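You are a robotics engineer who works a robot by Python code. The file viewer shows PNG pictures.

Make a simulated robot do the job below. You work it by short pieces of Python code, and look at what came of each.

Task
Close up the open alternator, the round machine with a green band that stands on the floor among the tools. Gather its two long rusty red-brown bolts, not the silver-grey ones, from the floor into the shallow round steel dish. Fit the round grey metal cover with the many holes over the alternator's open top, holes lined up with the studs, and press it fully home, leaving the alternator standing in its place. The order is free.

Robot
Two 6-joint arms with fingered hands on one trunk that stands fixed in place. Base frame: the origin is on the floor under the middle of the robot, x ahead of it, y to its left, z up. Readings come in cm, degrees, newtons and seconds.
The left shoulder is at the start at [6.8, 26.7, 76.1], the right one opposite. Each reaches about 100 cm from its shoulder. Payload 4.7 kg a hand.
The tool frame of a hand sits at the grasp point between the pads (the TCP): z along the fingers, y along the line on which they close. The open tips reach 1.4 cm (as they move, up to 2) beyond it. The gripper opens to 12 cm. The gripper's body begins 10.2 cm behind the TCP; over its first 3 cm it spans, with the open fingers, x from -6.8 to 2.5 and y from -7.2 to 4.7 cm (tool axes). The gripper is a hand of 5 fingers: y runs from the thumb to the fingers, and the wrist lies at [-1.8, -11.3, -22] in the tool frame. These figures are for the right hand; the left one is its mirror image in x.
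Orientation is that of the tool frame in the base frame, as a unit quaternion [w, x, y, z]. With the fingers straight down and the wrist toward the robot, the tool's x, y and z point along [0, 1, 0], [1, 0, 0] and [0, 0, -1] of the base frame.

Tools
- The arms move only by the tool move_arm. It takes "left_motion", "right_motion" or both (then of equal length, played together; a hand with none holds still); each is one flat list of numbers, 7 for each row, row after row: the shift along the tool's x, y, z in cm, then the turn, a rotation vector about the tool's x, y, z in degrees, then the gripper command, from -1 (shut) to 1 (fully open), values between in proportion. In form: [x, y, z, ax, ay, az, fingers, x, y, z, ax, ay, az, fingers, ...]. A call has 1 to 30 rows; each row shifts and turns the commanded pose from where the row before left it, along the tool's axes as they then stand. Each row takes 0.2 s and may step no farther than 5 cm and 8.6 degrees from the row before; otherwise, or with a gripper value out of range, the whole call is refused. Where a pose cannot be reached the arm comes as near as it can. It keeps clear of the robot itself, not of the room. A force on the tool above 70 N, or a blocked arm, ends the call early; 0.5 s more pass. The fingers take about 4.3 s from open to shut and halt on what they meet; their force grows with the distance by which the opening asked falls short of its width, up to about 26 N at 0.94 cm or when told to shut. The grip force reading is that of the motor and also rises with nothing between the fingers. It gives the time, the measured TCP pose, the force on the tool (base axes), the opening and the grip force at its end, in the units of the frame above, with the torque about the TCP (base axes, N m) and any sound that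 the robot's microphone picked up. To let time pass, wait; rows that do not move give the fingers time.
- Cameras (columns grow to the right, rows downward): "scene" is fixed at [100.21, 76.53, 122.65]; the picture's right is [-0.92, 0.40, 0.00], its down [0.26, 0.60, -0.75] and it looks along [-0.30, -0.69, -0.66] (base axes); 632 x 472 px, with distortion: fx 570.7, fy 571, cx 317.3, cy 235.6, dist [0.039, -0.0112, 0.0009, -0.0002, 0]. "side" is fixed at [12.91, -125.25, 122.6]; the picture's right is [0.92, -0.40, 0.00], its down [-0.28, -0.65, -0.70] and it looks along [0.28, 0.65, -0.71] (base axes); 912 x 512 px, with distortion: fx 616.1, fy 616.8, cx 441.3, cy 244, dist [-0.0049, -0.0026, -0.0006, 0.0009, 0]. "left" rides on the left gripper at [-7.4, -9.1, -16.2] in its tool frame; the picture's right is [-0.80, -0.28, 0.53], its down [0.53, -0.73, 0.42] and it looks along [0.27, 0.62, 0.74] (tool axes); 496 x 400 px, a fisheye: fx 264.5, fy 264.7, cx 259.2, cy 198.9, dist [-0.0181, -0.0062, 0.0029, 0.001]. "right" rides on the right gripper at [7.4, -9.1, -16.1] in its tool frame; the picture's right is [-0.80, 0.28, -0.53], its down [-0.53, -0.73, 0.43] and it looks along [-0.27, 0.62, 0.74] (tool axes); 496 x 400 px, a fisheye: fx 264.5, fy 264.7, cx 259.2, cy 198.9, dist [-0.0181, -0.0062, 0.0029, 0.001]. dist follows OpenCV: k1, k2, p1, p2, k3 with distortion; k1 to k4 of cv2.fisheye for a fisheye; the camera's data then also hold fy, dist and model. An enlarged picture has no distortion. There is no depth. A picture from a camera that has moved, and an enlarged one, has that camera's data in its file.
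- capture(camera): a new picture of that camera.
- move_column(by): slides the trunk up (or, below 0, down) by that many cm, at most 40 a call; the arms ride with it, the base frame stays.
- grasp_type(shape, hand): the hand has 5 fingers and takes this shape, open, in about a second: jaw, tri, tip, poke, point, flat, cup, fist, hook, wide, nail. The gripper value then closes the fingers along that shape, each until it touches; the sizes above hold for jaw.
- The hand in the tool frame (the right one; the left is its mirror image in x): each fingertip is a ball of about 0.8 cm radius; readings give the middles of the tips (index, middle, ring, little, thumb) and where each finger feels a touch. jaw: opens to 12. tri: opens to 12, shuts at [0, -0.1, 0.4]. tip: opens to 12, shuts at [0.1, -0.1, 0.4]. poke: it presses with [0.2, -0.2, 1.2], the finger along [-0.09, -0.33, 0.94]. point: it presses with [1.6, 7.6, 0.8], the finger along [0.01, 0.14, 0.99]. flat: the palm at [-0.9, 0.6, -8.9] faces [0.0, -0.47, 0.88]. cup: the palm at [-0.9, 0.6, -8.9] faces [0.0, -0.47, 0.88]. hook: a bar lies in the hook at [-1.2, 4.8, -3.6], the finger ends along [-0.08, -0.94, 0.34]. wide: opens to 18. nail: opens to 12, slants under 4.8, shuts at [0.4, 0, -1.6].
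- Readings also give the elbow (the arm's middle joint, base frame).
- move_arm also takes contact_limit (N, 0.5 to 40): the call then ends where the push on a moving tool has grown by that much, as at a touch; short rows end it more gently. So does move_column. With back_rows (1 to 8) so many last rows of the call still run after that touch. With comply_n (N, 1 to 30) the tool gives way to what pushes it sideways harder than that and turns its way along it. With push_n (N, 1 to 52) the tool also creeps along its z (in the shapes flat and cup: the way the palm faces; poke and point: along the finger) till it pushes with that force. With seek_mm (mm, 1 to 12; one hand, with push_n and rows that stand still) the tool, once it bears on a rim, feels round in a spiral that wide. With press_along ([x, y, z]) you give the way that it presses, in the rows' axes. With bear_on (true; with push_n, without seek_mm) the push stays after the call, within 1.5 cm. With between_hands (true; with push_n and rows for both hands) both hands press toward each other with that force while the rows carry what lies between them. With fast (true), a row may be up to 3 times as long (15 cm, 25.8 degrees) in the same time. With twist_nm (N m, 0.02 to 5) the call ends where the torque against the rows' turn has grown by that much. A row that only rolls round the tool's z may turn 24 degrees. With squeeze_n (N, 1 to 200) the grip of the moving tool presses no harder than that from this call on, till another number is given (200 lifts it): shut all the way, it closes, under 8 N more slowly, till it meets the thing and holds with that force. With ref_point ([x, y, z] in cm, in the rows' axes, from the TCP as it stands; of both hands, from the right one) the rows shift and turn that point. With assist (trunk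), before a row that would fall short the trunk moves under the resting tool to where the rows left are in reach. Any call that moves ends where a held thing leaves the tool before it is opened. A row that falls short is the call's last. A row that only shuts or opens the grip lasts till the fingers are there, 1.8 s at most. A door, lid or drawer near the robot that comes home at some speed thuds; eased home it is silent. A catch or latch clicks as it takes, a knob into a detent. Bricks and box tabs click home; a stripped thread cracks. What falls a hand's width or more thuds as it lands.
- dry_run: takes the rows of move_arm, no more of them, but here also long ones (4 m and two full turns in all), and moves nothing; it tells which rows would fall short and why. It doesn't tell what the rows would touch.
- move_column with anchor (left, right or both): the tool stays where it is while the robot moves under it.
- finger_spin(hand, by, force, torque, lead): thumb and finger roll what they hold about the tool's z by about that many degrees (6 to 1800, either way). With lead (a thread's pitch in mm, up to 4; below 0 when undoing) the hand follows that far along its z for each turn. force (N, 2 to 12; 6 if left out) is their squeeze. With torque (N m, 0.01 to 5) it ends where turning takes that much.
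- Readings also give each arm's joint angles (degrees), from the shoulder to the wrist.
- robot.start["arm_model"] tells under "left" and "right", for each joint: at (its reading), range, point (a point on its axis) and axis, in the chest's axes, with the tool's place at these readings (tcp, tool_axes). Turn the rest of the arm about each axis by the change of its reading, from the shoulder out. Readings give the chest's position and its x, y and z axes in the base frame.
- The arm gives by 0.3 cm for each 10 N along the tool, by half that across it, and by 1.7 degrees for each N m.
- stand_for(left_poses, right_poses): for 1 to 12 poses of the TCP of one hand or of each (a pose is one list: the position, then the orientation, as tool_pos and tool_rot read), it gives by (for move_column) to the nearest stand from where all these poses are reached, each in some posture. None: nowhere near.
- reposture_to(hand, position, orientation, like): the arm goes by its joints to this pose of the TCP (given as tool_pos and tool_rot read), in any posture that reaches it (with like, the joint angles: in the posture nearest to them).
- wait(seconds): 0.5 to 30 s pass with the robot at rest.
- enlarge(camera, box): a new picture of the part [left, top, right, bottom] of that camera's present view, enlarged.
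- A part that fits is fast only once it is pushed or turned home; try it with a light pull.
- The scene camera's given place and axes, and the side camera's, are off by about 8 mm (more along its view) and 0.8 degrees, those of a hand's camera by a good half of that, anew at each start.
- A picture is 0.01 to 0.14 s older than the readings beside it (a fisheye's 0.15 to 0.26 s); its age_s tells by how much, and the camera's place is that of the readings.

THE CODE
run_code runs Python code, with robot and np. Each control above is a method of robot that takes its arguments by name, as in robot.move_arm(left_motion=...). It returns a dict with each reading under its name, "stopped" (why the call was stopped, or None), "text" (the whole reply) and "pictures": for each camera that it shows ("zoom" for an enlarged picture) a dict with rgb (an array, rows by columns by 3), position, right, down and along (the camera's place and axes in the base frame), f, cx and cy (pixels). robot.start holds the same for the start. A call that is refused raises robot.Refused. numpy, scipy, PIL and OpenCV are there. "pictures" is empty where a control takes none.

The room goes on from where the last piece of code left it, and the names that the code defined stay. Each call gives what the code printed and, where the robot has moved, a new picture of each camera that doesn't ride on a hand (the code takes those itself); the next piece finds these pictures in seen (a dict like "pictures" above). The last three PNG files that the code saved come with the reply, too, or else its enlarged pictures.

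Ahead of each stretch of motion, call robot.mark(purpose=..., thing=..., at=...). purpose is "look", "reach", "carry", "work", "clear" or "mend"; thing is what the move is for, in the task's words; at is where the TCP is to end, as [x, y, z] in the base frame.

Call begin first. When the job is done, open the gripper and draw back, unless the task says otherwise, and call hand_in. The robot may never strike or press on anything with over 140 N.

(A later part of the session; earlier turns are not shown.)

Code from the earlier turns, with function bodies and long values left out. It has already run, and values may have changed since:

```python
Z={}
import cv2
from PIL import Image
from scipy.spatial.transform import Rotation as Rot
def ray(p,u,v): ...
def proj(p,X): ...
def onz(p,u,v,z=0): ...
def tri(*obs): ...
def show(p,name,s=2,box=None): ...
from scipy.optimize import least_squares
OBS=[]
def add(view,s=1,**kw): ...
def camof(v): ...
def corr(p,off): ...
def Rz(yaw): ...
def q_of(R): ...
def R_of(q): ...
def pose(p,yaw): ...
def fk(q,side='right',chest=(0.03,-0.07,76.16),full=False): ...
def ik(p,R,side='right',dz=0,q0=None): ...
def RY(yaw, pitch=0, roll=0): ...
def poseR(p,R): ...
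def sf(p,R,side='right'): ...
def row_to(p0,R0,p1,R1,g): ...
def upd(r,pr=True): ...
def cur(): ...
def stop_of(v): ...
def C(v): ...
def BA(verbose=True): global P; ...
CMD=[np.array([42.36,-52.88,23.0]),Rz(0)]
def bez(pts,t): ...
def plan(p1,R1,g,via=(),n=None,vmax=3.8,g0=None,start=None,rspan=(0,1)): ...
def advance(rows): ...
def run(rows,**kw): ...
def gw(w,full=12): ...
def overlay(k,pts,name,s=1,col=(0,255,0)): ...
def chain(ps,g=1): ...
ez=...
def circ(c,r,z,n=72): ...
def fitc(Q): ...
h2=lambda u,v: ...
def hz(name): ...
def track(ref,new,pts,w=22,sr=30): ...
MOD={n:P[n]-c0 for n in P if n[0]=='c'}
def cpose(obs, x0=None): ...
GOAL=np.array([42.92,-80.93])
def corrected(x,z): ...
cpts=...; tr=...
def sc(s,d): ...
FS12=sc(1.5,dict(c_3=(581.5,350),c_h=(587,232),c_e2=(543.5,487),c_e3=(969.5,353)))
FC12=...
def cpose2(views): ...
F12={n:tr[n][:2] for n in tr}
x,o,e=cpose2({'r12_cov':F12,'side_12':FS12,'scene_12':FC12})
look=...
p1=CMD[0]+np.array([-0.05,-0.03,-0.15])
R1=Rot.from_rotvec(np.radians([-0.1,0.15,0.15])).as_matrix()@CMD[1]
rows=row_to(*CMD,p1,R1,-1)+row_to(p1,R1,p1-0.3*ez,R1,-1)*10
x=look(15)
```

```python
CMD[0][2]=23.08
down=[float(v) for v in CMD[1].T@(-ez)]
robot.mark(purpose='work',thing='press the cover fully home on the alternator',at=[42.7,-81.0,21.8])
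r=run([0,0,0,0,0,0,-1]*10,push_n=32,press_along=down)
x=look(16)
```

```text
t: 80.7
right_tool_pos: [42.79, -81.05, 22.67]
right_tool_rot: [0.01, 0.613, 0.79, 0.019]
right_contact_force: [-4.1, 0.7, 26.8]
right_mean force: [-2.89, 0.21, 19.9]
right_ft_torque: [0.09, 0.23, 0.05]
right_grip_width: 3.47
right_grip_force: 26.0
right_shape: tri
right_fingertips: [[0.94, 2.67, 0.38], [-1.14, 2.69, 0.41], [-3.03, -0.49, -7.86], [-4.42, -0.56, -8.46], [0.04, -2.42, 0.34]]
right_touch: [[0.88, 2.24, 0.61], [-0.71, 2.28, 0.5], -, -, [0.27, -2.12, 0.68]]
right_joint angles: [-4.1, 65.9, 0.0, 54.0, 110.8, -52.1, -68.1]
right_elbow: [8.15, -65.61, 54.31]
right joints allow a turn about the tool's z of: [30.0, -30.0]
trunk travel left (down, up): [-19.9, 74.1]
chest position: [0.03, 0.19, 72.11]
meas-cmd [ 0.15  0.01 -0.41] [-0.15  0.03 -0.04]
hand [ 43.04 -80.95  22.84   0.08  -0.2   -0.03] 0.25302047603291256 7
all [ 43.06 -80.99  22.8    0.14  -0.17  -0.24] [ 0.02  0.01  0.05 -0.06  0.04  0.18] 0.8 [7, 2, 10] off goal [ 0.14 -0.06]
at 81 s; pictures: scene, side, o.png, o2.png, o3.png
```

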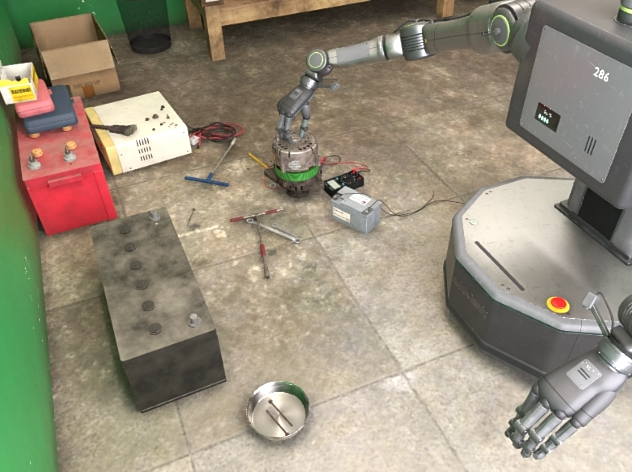

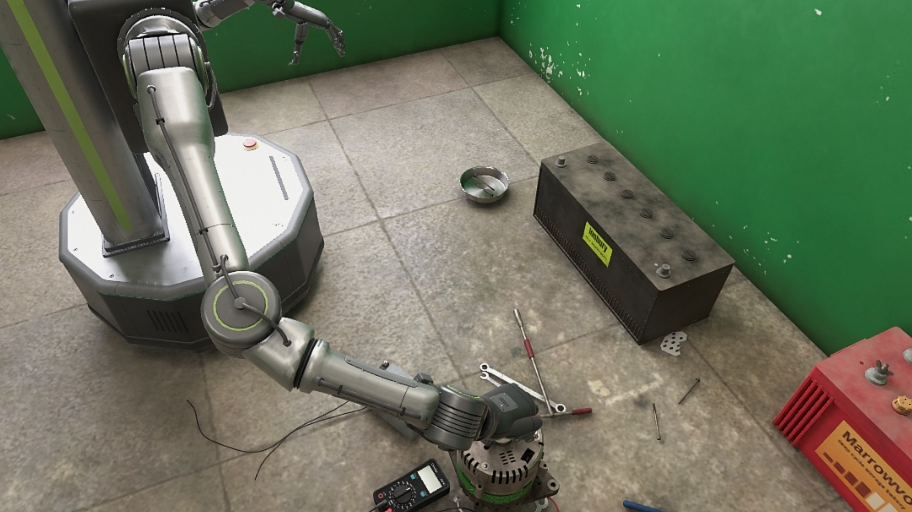

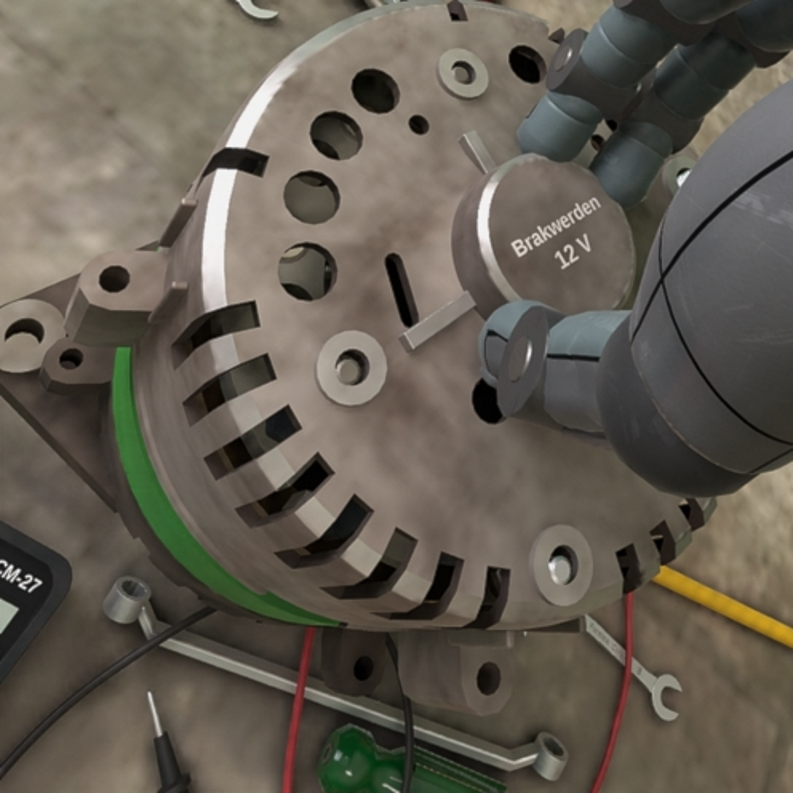

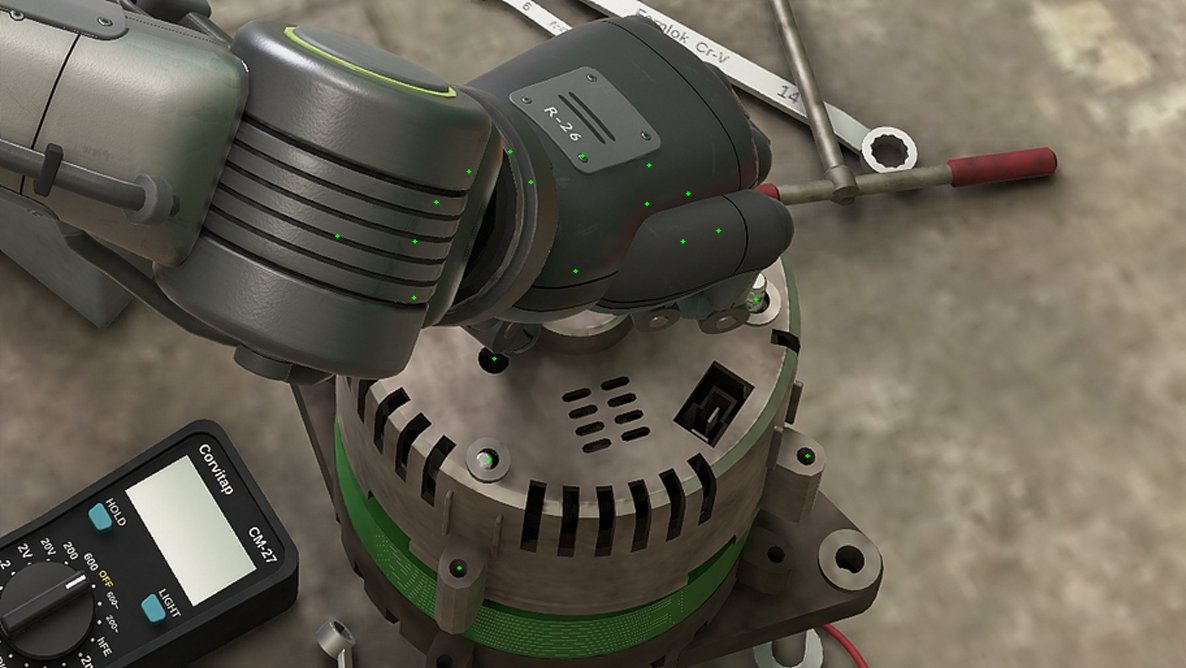

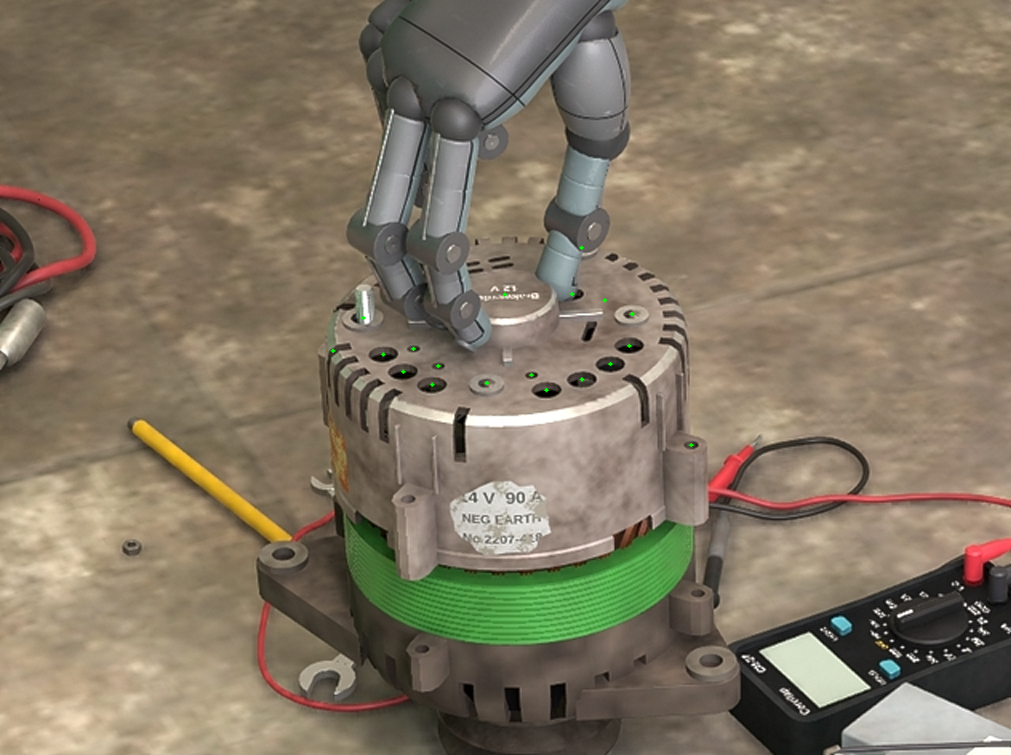

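```python
sh=CMD[1].T@np.array([-0.09,0.02,0])
r=run([float(v) for v in list(sh)+[0,0,0,-1]]*2+[0,0,0,0,0,0,-1]*12,push_n=48,press_along=down)
x=look(17)
```

```text
t: 83.7
right_tool_pos: [42.77, -81.06, 22.64]
right_tool_rot: [0.01, 0.613, 0.79, 0.018]
right_contact_force: [-4.4, -0.1, 42.7]
right_mean force: [-3.77, -0.12, 42.1]
right_ft_torque: [0.07, 0.43, -0.01]
right_grip_width: 3.51
right_grip_force: 25.7
right_shape: tri
right_fingertips: [[0.95, 2.78, 0.38], [-1.07, 2.75, 0.36], [-3.03, -0.49, -7.86], [-4.42, -0.56, -8.46], [0.04, -2.42, 0.34]]
right_touch: [[0.88, 2.29, 0.62], [-0.86, 2.33, 0.62], -, -, [0.17, -2.2, 0.87]]
right_joint angles: [-3.8, 65.6, 0.0, 53.5, 110.4, -52.3, -68.3]
right_elbow: [8.09, -65.64, 54.56]
right joints allow a turn about the tool's z of: [30.0, -20.0]
trunk travel left (down, up): [-19.9, 74.1]
chest position: [-0.09, 0.26, 72.23]
meas-cmd [ 0.31 -0.04 -0.44] [-0.24  0.1  -0.04]
hand [ 43.07 -80.84  22.8    0.11  -0.07  -0.05] 0.23860134682096382 7
all [ 43.07 -81.    22.8    0.13  -0.13  -0.29] [ 0.09  0.09  0.02 -0.06  0.07  0.17] 0.81 [7, 2, 10] off goal [ 0.15 -0.07]
at 84 s; pictures: scene, side, o.png, o2.png, o3.png
```

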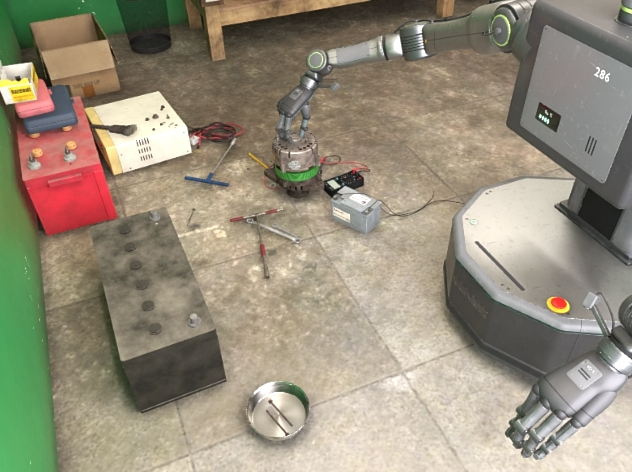

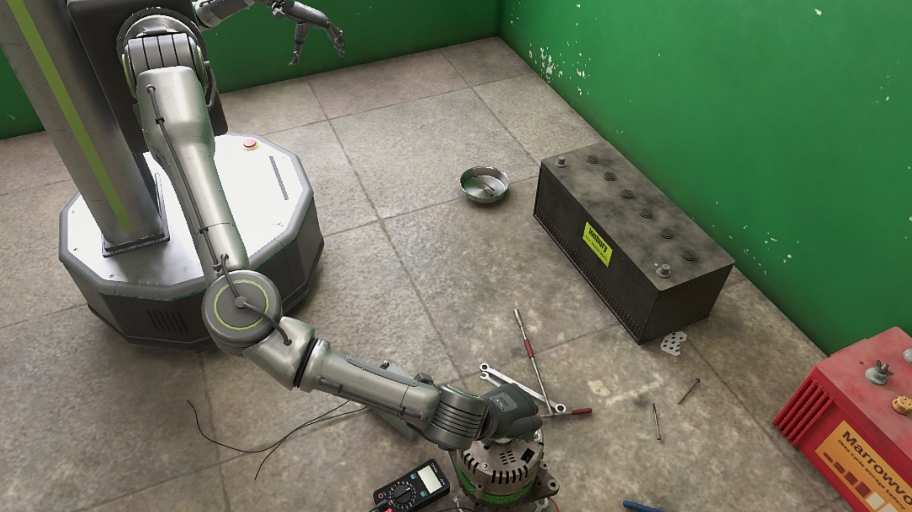

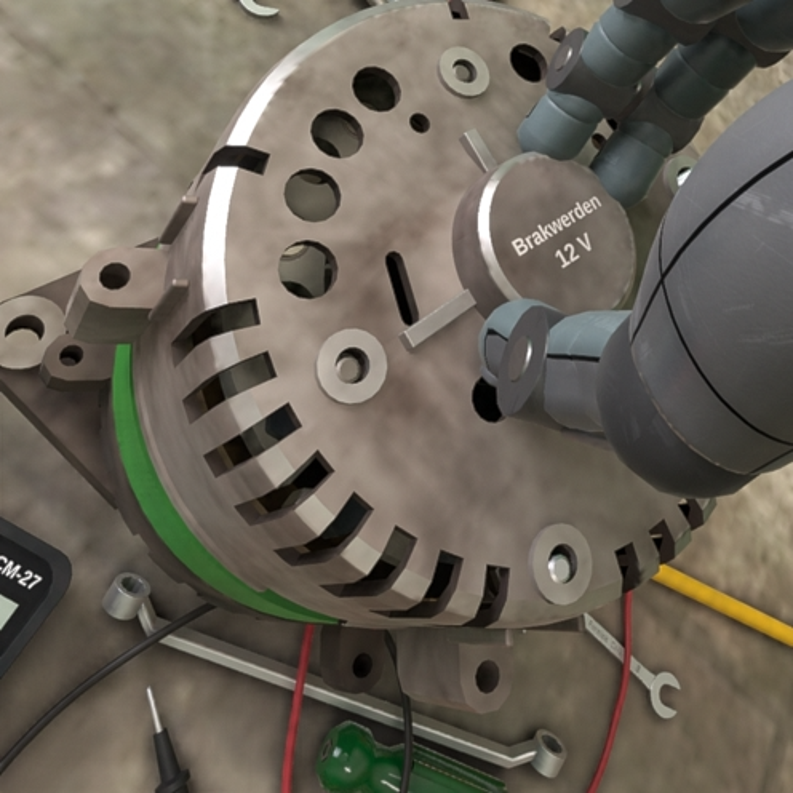

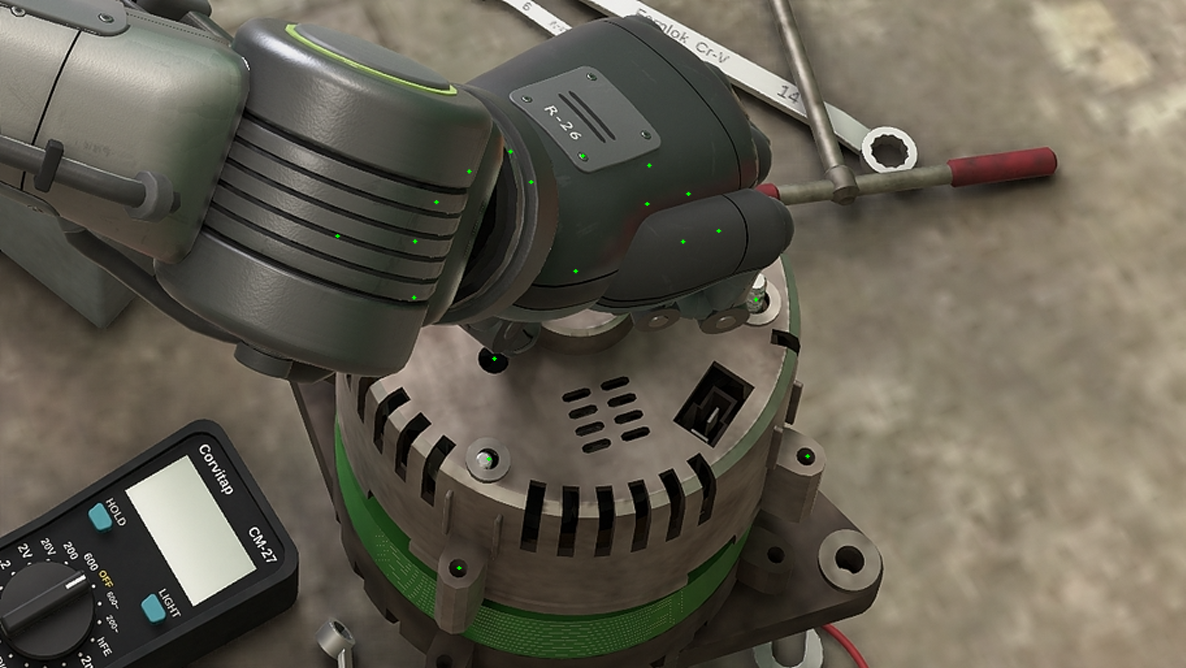

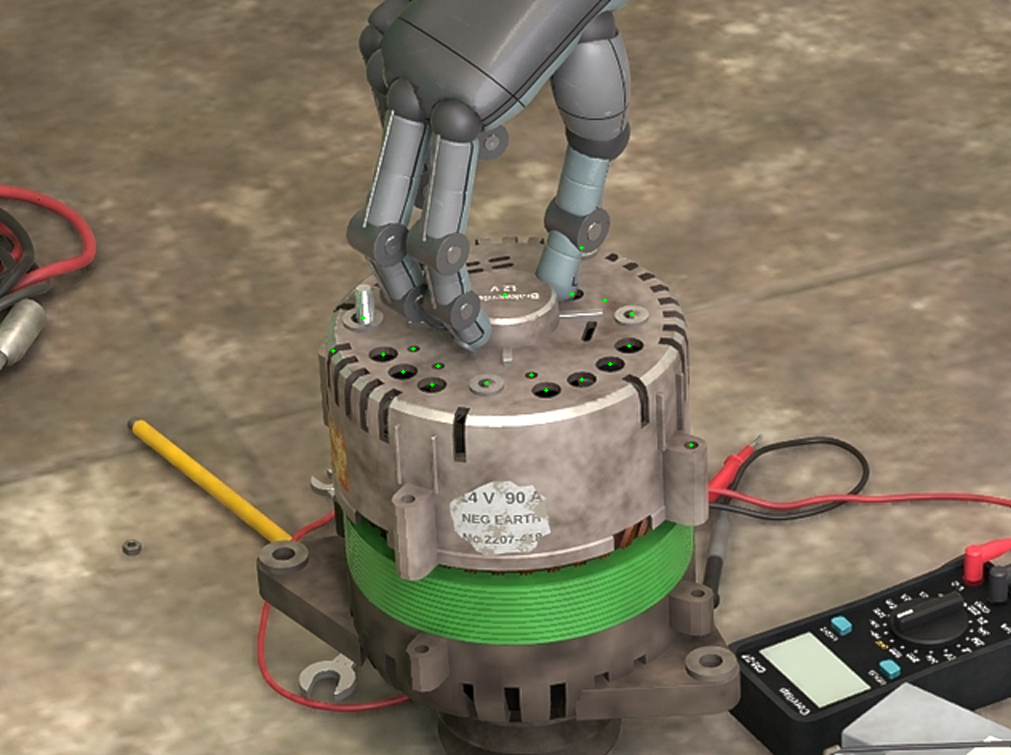

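```python
def studs(i,x,name='st'):
    Z[f'r{i}_f']=robot.capture(camera='right')['pictures']['right']
    ims=[]
    for n in ('c_1','c_2','c_3'):
        X=x[:3]+Rot.from_rotvec(np.radians(x[3:])).apply(MOD[n])
        u,v=proj(C(f'r{i}_f'),X)[0];k=f'r{i}_{n}'
        Z[k]=robot.enlarge(camera='right',box=[int(u-30),int(v-30),int(u+30),int(v+30)])['pictures']['zoom']
        g=(np.arange(400)-199.5)/160
        XX=np.stack([X[0]+np.tile(g,(400,1)),X[1]-np.tile(g[:,None],(1,400)),np.full((400,400),X[2])],-1).reshape(-1,3)
        m=proj(C(k),XX).reshape(400,400,2).astype(np.float32)
        ims.append(cv2.remap(np.ascontiguousarray(Z[k]['rgb']),m[...,0],m[...,1],cv2.INTER_CUBIC))
    Image.fromarray(np.hstack(ims)).save(name+'.png')
studs(17,x)
show(robot.enlarge(camera='side',box=[465,440,555,495])['pictures']['zoom'],'o2',1.5)
```

```text
at 84 s; pictures: st.png, o2.png
```

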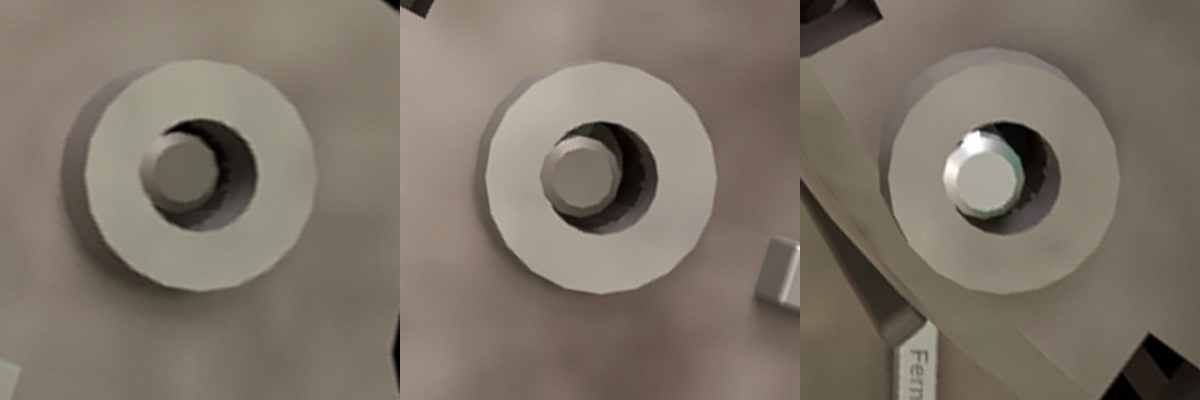

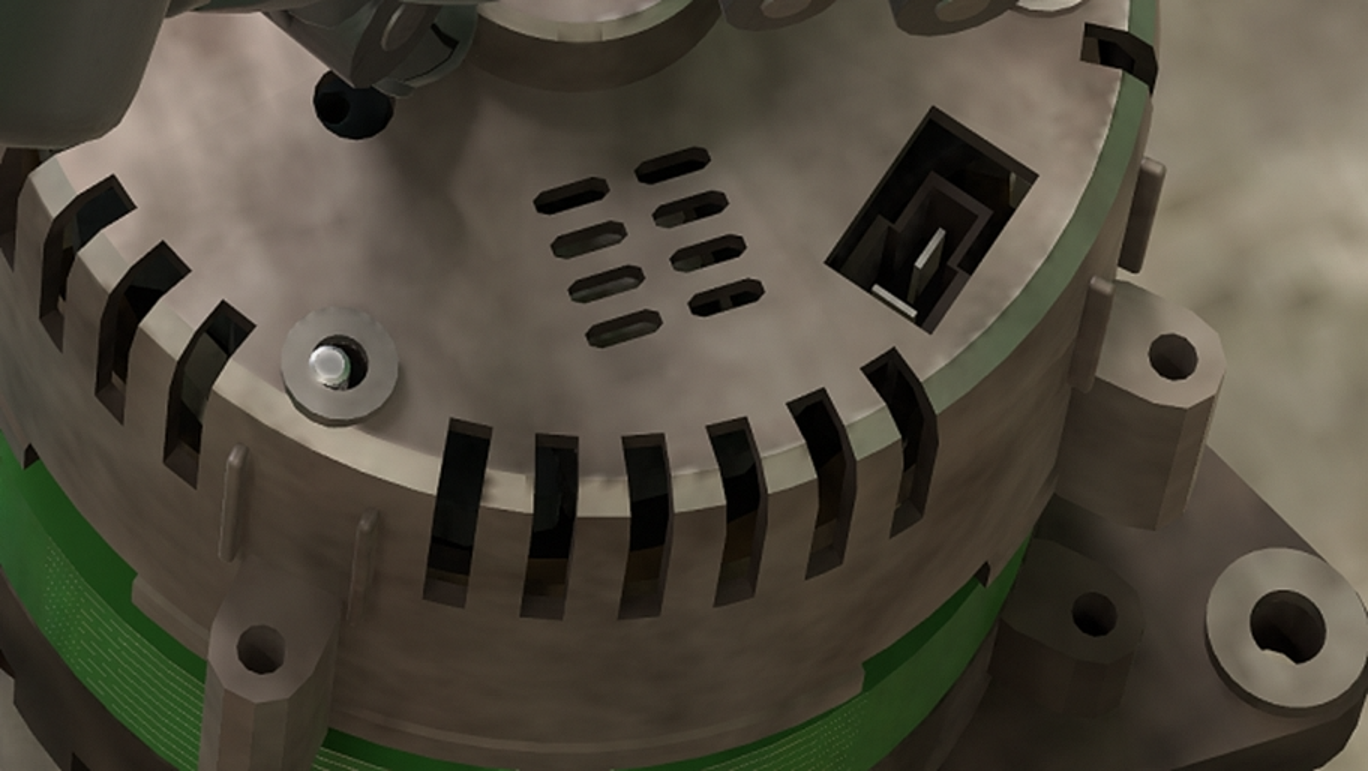

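```python
GOAL=np.array([42.945,-80.98])
r=run([0,0,0,0,0,0,-1]*8,push_n=10,press_along=down)
x=look(18);studs(18,x)
```

```text
t: 85.5
right_tool_pos: [42.63, -81.01, 22.88]
right_tool_rot: [0.011, 0.614, 0.789, 0.021]
right_contact_force: [1.4, -0.3, 5.2]
right_mean force: [-0.36, -0.68, 14.01]
right_ft_torque: [0.01, -0.04, 0.02]
right_grip_width: 3.48
right_grip_force: 26.1
right_shape: tri
right_fingertips: [[1.16, 2.79, 0.49], [-1.07, 2.75, 0.36], [-3.03, -0.49, -7.86], [-4.42, -0.56, -8.46], [0.01, -2.31, 0.32]]
right_touch: [[0.86, 2.3, 0.62], [-0.78, 2.3, 0.46], -, -, [0.0, -1.71, 0.38]]
right_joint angles: [-5.4, 66.5, 0.0, 55.6, 111.7, -51.1, -67.7]
right_elbow: [7.28, -65.98, 54.8]
right joints allow a turn about the tool's z of: [30.0, -30.0]
trunk travel left (down, up): [-19.9, 74.1]
chest position: [0.14, -0.04, 72.21]
meas-cmd [ 0.17  0.01 -0.2 ] [-0.04 -0.2  -0.2 ]
hand [ 42.88 -80.83  22.71  -1.68   0.09  -0.6 ] 0.2200383639784114 7
all [ 42.91 -80.86  22.81  -1.55   0.08  -0.76] [ 0.09 -0.04 -0.05 -0.02  0.03  0.16] 0.72 [7, 2, 9] off goal [-0.04  0.12]
at 86 s; pictures: scene, side, o2.png, o3.png, st.png
```

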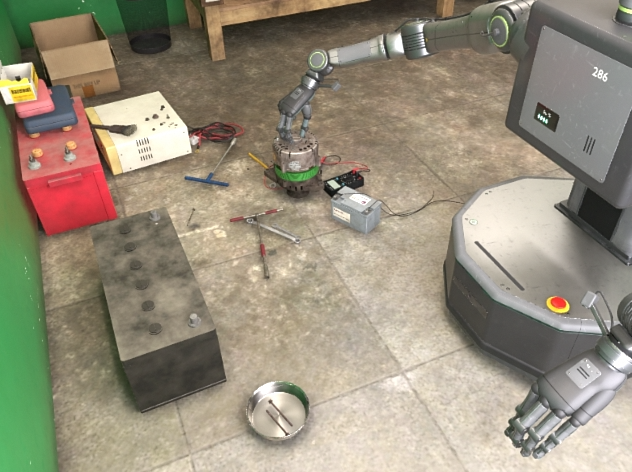

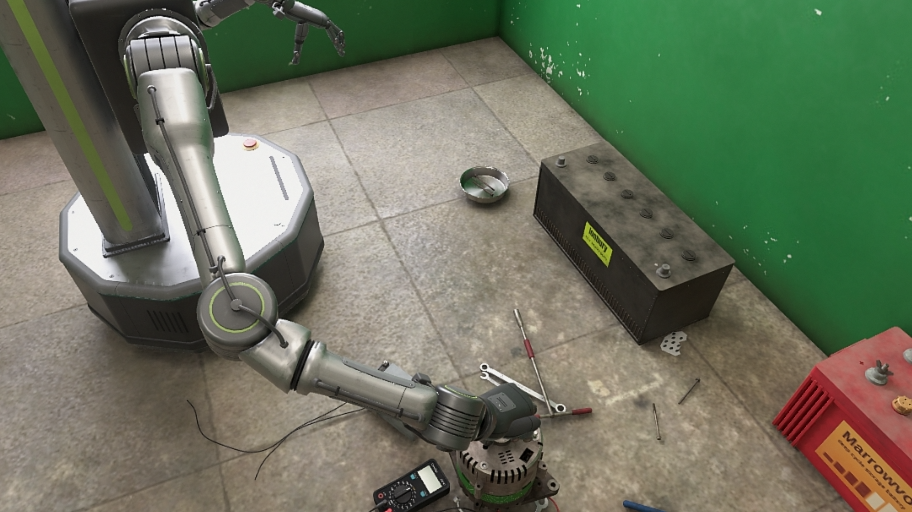

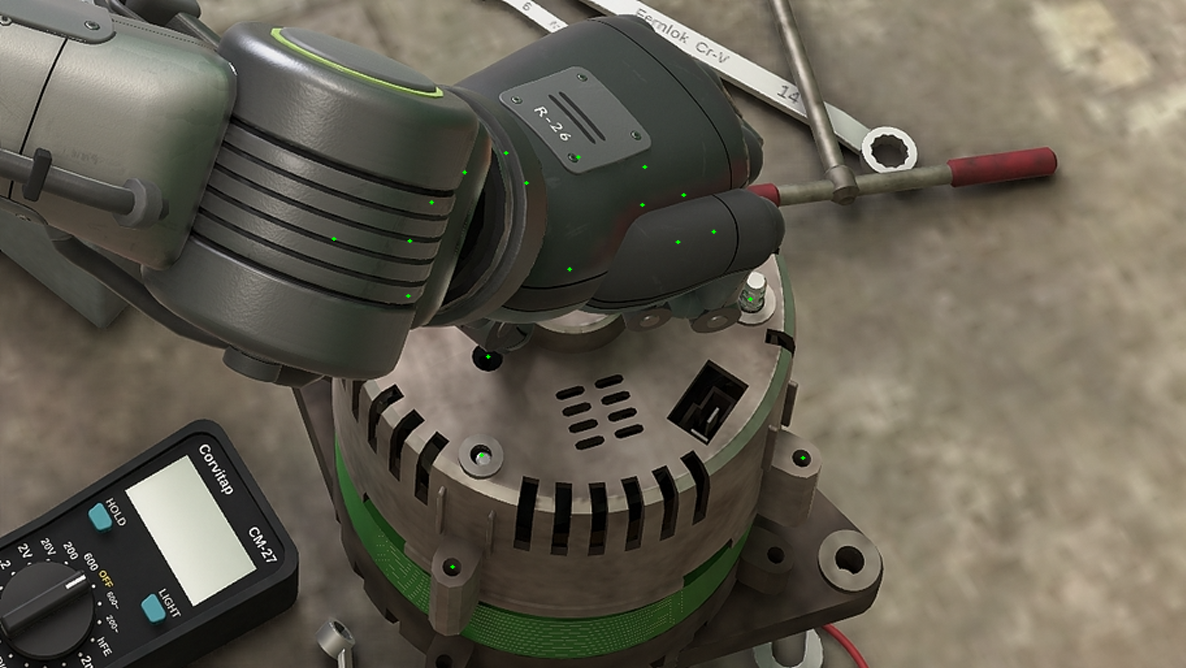

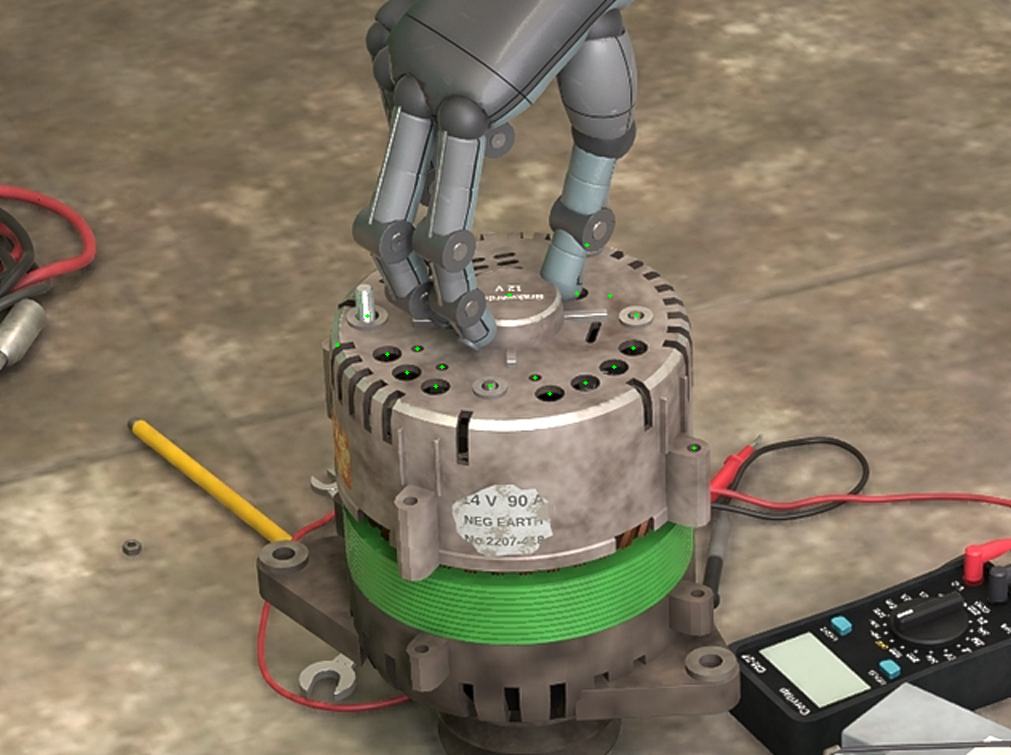

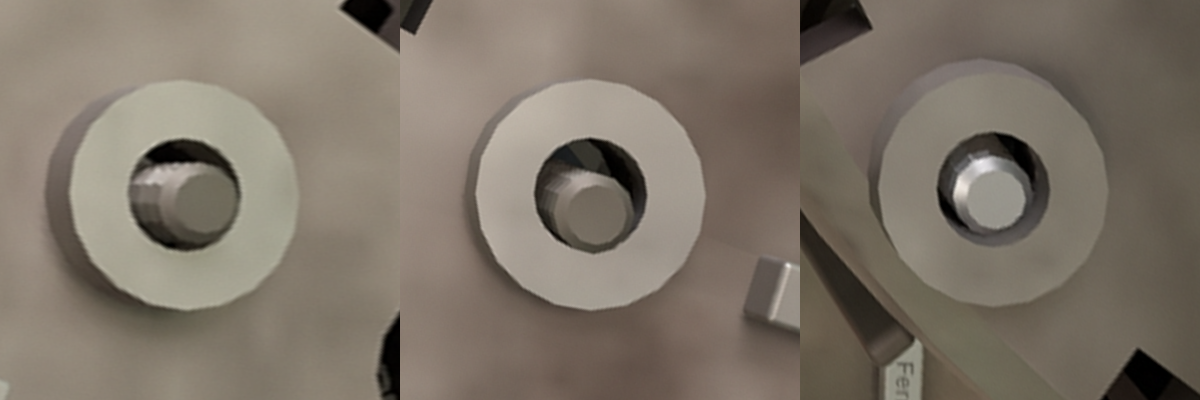

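```python
def wrow(dp,drot=(0,0,0)): return [float(v) for v in list(CMD[1].T@np.array(dp,float))+list(CMD[1].T@np.array(drot,float))+[-1]]
r=run(wrow([0,-0.04,0],[0.4,0,0.15])*2+wrow([-0.02,0,0])*2+wrow([0,0,0])*6,push_n=20,press_along=down)
x=look(19);studs(19,x)
```

```text
t: 87.7
right_tool_pos: [42.61, -81.04, 22.73]
right_tool_rot: [0.007, 0.61, 0.792, 0.026]
right_contact_force: [-0.3, 1.2, 15.6]
right_mean force: [-0.15, 0.43, 14.9]
right_ft_torque: [0.05, -0.03, 0.01]
right_grip_width: 3.49
right_grip_force: 25.9
right_shape: tri
right_fingertips: [[1.16, 2.79, 0.49], [-1.07, 2.75, 0.36], [-3.03, -0.49, -7.86], [-4.42, -0.56, -8.46], [0.01, -2.31, 0.32]]
right_touch: [[0.85, 2.27, 0.59], [-0.72, 2.31, 0.48], -, -, [0.1, -1.9, 0.52]]
right_joint angles: [-4.0, 66.0, 0.0, 53.2, 112.2, -53.0, -69.4]
right_elbow: [8.22, -65.55, 55.0]
right joints allow a turn about the tool's z of: [30.0, -20.0]
trunk travel left (down, up): [-19.9, 74.1]
chest position: [0.13, 0.08, 72.17]
meas-cmd [ 0.19  0.06 -0.35] [-0.12 -0.2   0.08]
hand [ 43.01 -80.93  22.82  -0.98  -0.18  -0.47] 0.2258677421979342 7
all [ 42.98 -80.96  22.8   -0.89  -0.15  -0.55] [-0.    0.03 -0.01 -0.02  0.01  0.09] 0.74 [7, 2, 10] off goal [0.04 0.02]
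at 88 s; pictures: scene, side, o2.png, o3.png, st.png
```

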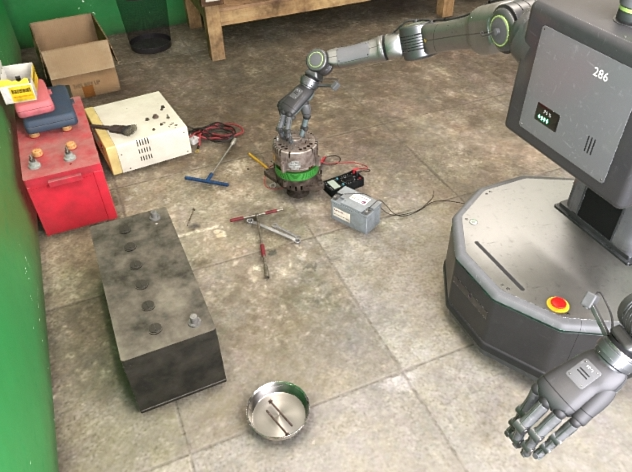

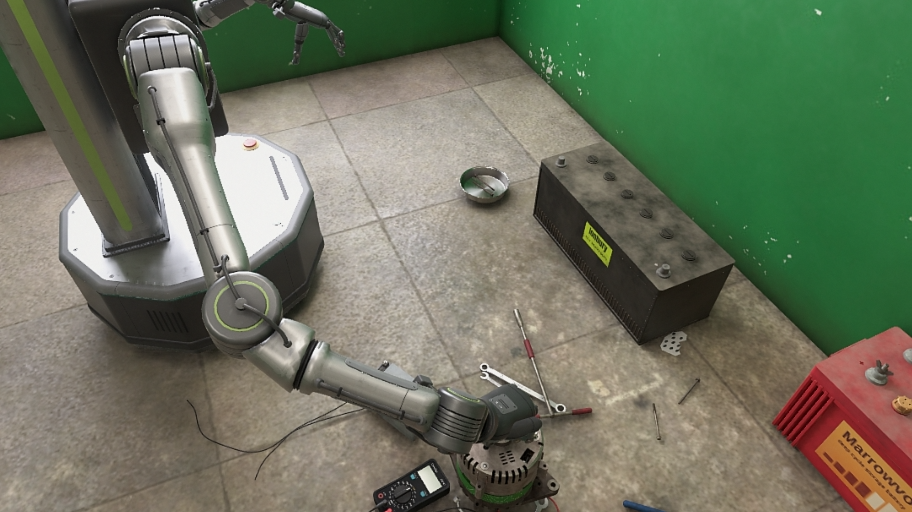

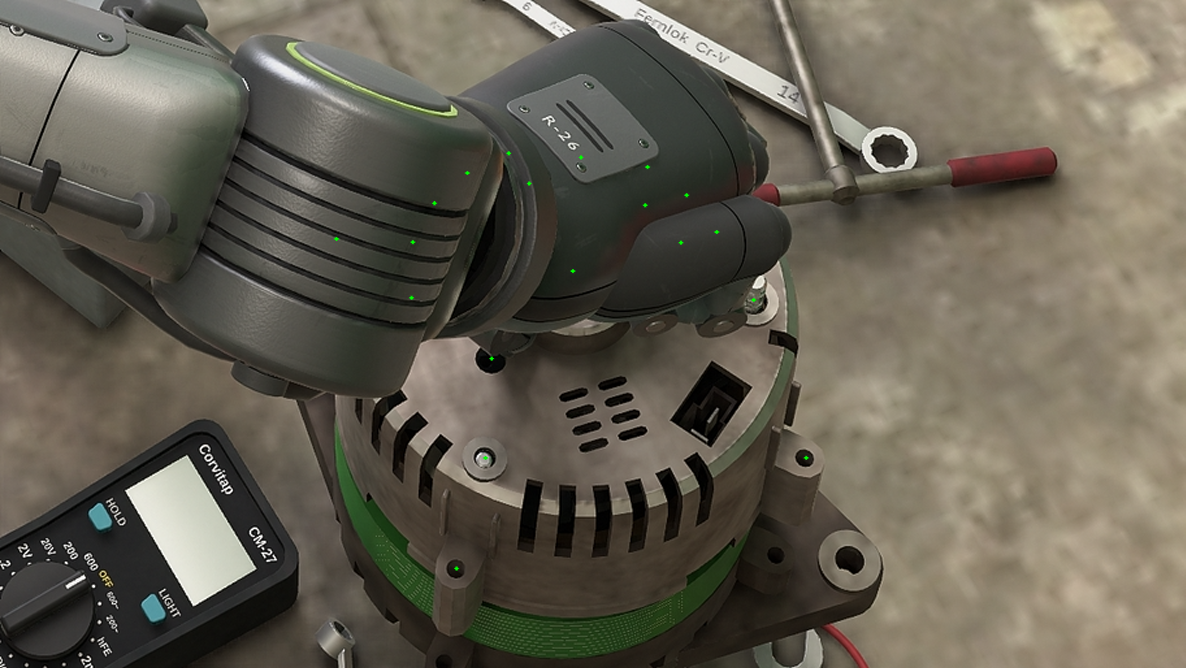

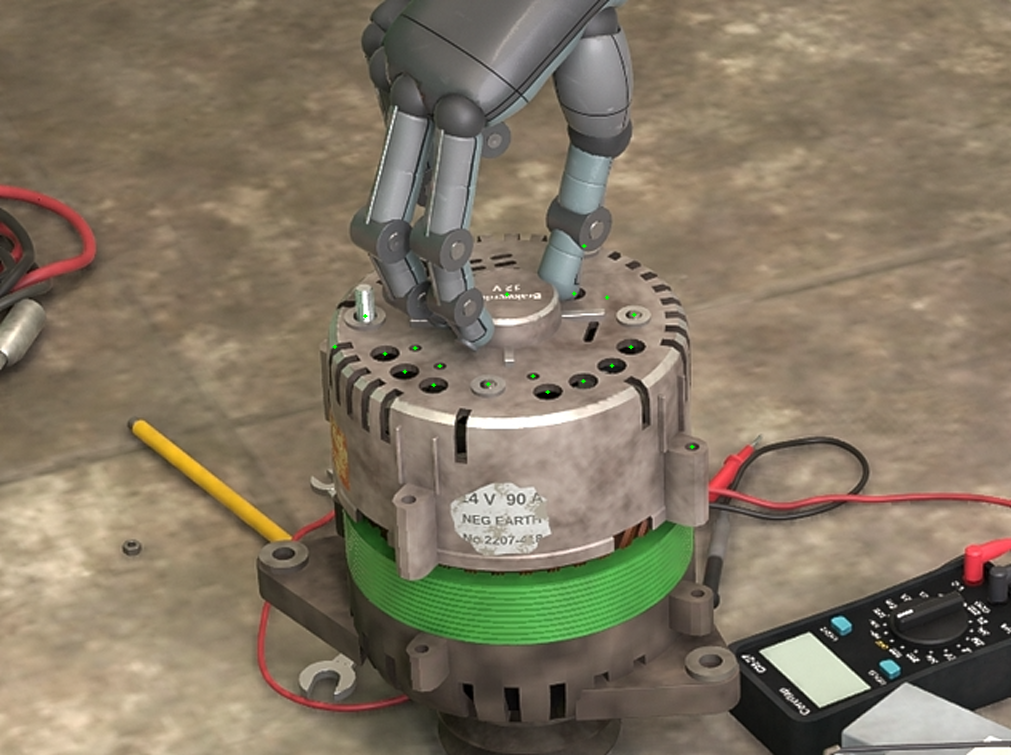

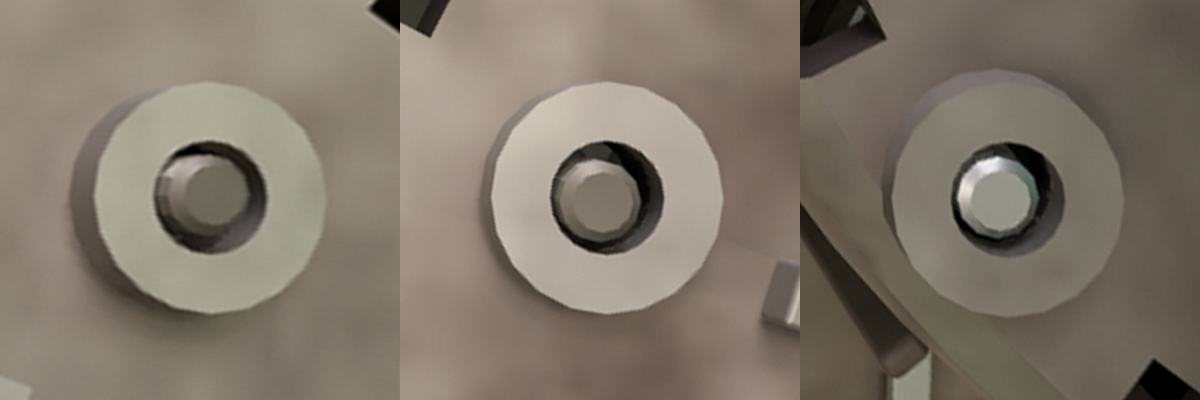

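```python
r=run(wrow([-0.07,0.01,0],[0.15,0,0])*3+wrow([0,0,0])*11,push_n=52,press_along=down)
x=look(20);studs(20,x)
```

```text
t: 90.7
right_tool_pos: [42.62, -81.12, 22.19]
right_tool_rot: [0.003, 0.608, 0.793, 0.027]
right_contact_force: [-5.1, 2.2, 46.4]
right_mean force: [-3.76, 2.35, 44.72]
right_ft_torque: [0.04, 0.37, 0.07]
right_grip_width: 3.62
right_grip_force: 26.3
right_shape: tri
right_fingertips: [[1.13, 2.94, 0.59], [-1.07, 2.75, 0.36], [-3.03, -0.49, -7.86], [-4.42, -0.56, -8.46], [0.06, -2.27, 0.32]]
right_touch: [[0.81, 2.4, 0.58], [-0.74, 2.4, 0.57], -, -, [0.34, -2.11, 0.83]]
right_joint angles: [-2.2, 64.8, 0.0, 50.2, 111.5, -54.8, -71.1]
right_elbow: [9.04, -65.65, 54.1]
right joints allow a turn about the tool's z of: [30.0, -20.0]
trunk travel left (down, up): [-19.9, 74.1]
chest position: [0.05, 0.31, 72.18]
meas-cmd [ 0.41 -0.05 -0.89] [-0.2   0.09  0.35]
hand [ 42.92 -80.77  22.31  -1.32  -0.49  -0.89] 0.1559925887868263 6
all [ 42.94 -80.89  22.36  -1.32  -0.57  -1.05] [ 0.11  0.03 -0.01 -0.03  0.06  0.1 ] 0.75 [6, 2, 8] off goal [-0.    0.09]
at 91 s; pictures: scene, side, o2.png, o3.png, st.png
```

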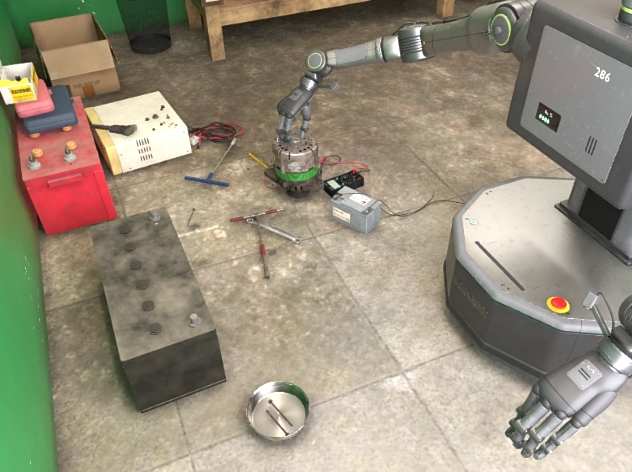

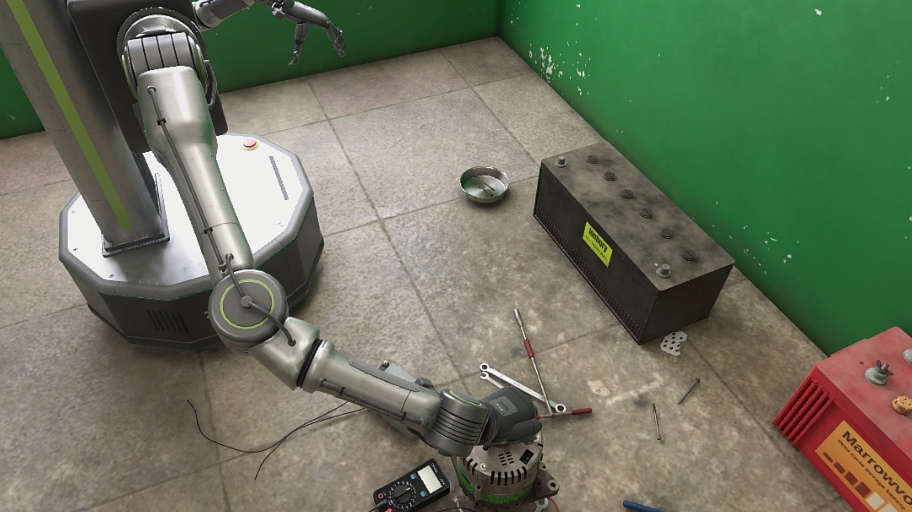

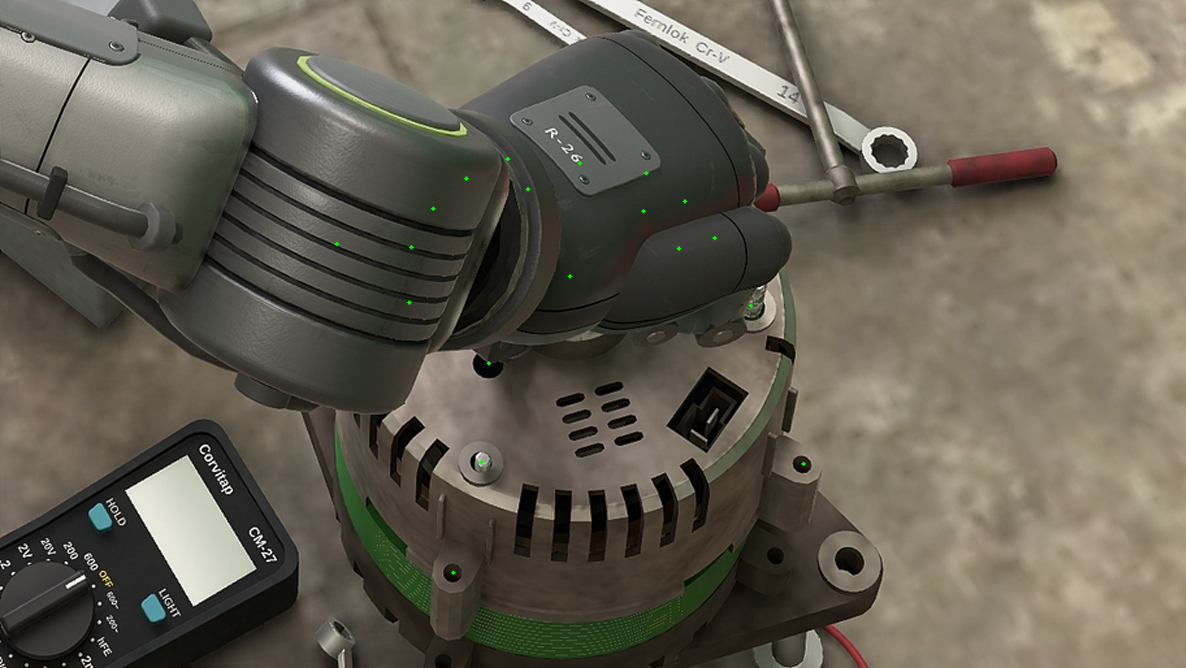

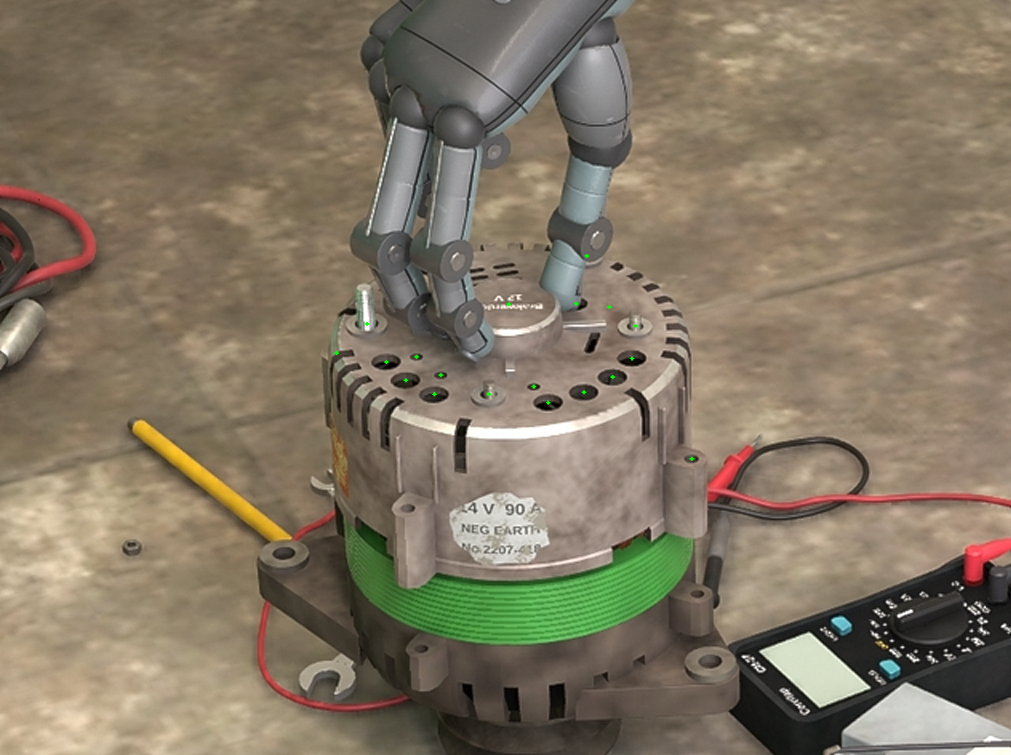

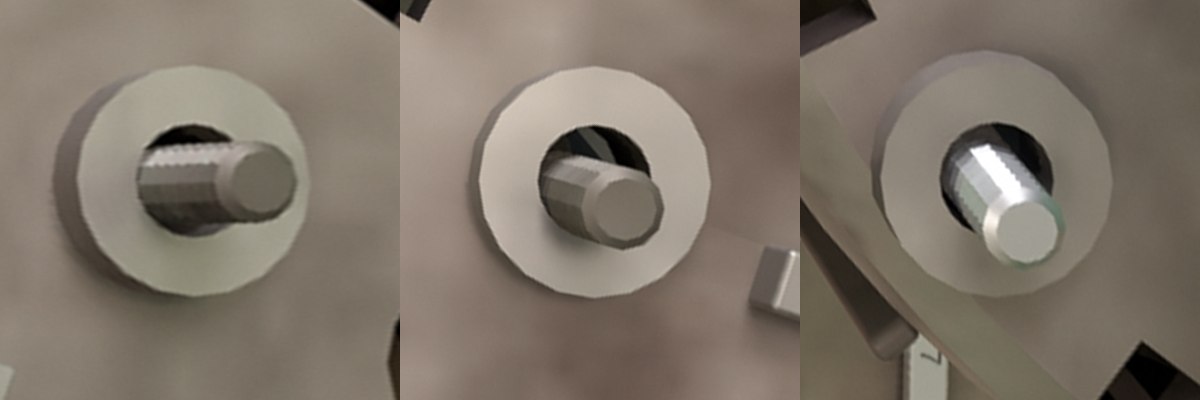

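```python
ca=np.array([42.93,-80.96])
def unwrap(k,r,a0,a1,z0=10,z1=17,s=60):
    a=np.radians(np.linspace(a0,a1,int(abs(a1-a0)*np.pi/180*r*s)));z=np.linspace(z1,z0,int((z1-z0)*s)+1)
    A_,Z_=np.meshgrid(a,z);XX=np.stack([ca[0]+r*np.cos(A_),ca[1]+r*np.sin(A_),Z_],-1)
    m=proj(C(k),XX.reshape(-1,3)).reshape(*A_.shape,2).astype(np.float32)
    im=cv2.remap(np.ascontiguousarray(Z[k]['rgb']),m[...,0],m[...,1],cv2.INTER_CUBIC)
    im=(255*(im/255.)**.7).astype(np.uint8)
    for zz in range(int(z0)+1,int(z1)):
        y=int(round((z1-zz)*s));im[y,::12]=(255,0,0);im[y,1::12]=(255,0,0);cv2.putText(im,str(zz),(2,y-2),0,.45,(255,255,0),1)
    return im
Image.fromarray(np.vstack([unwrap('scene_alt',7.65,-5,145),unwrap('side_alt',7.65,161,311)])).save('u1.png')
Z['scene_g']=robot.enlarge(camera='scene',box=[262,135,332,190])['pictures']['zoom']
Image.fromarray(np.vstack([unwrap('scene_g',7.65,-5,145),unwrap('side_20',7.65,161,311)])).save('u2.png')
show(Z['r20_cov'],'o',2)
```

```text
at 91 s; pictures: u1.png, u2.png, o.png
```

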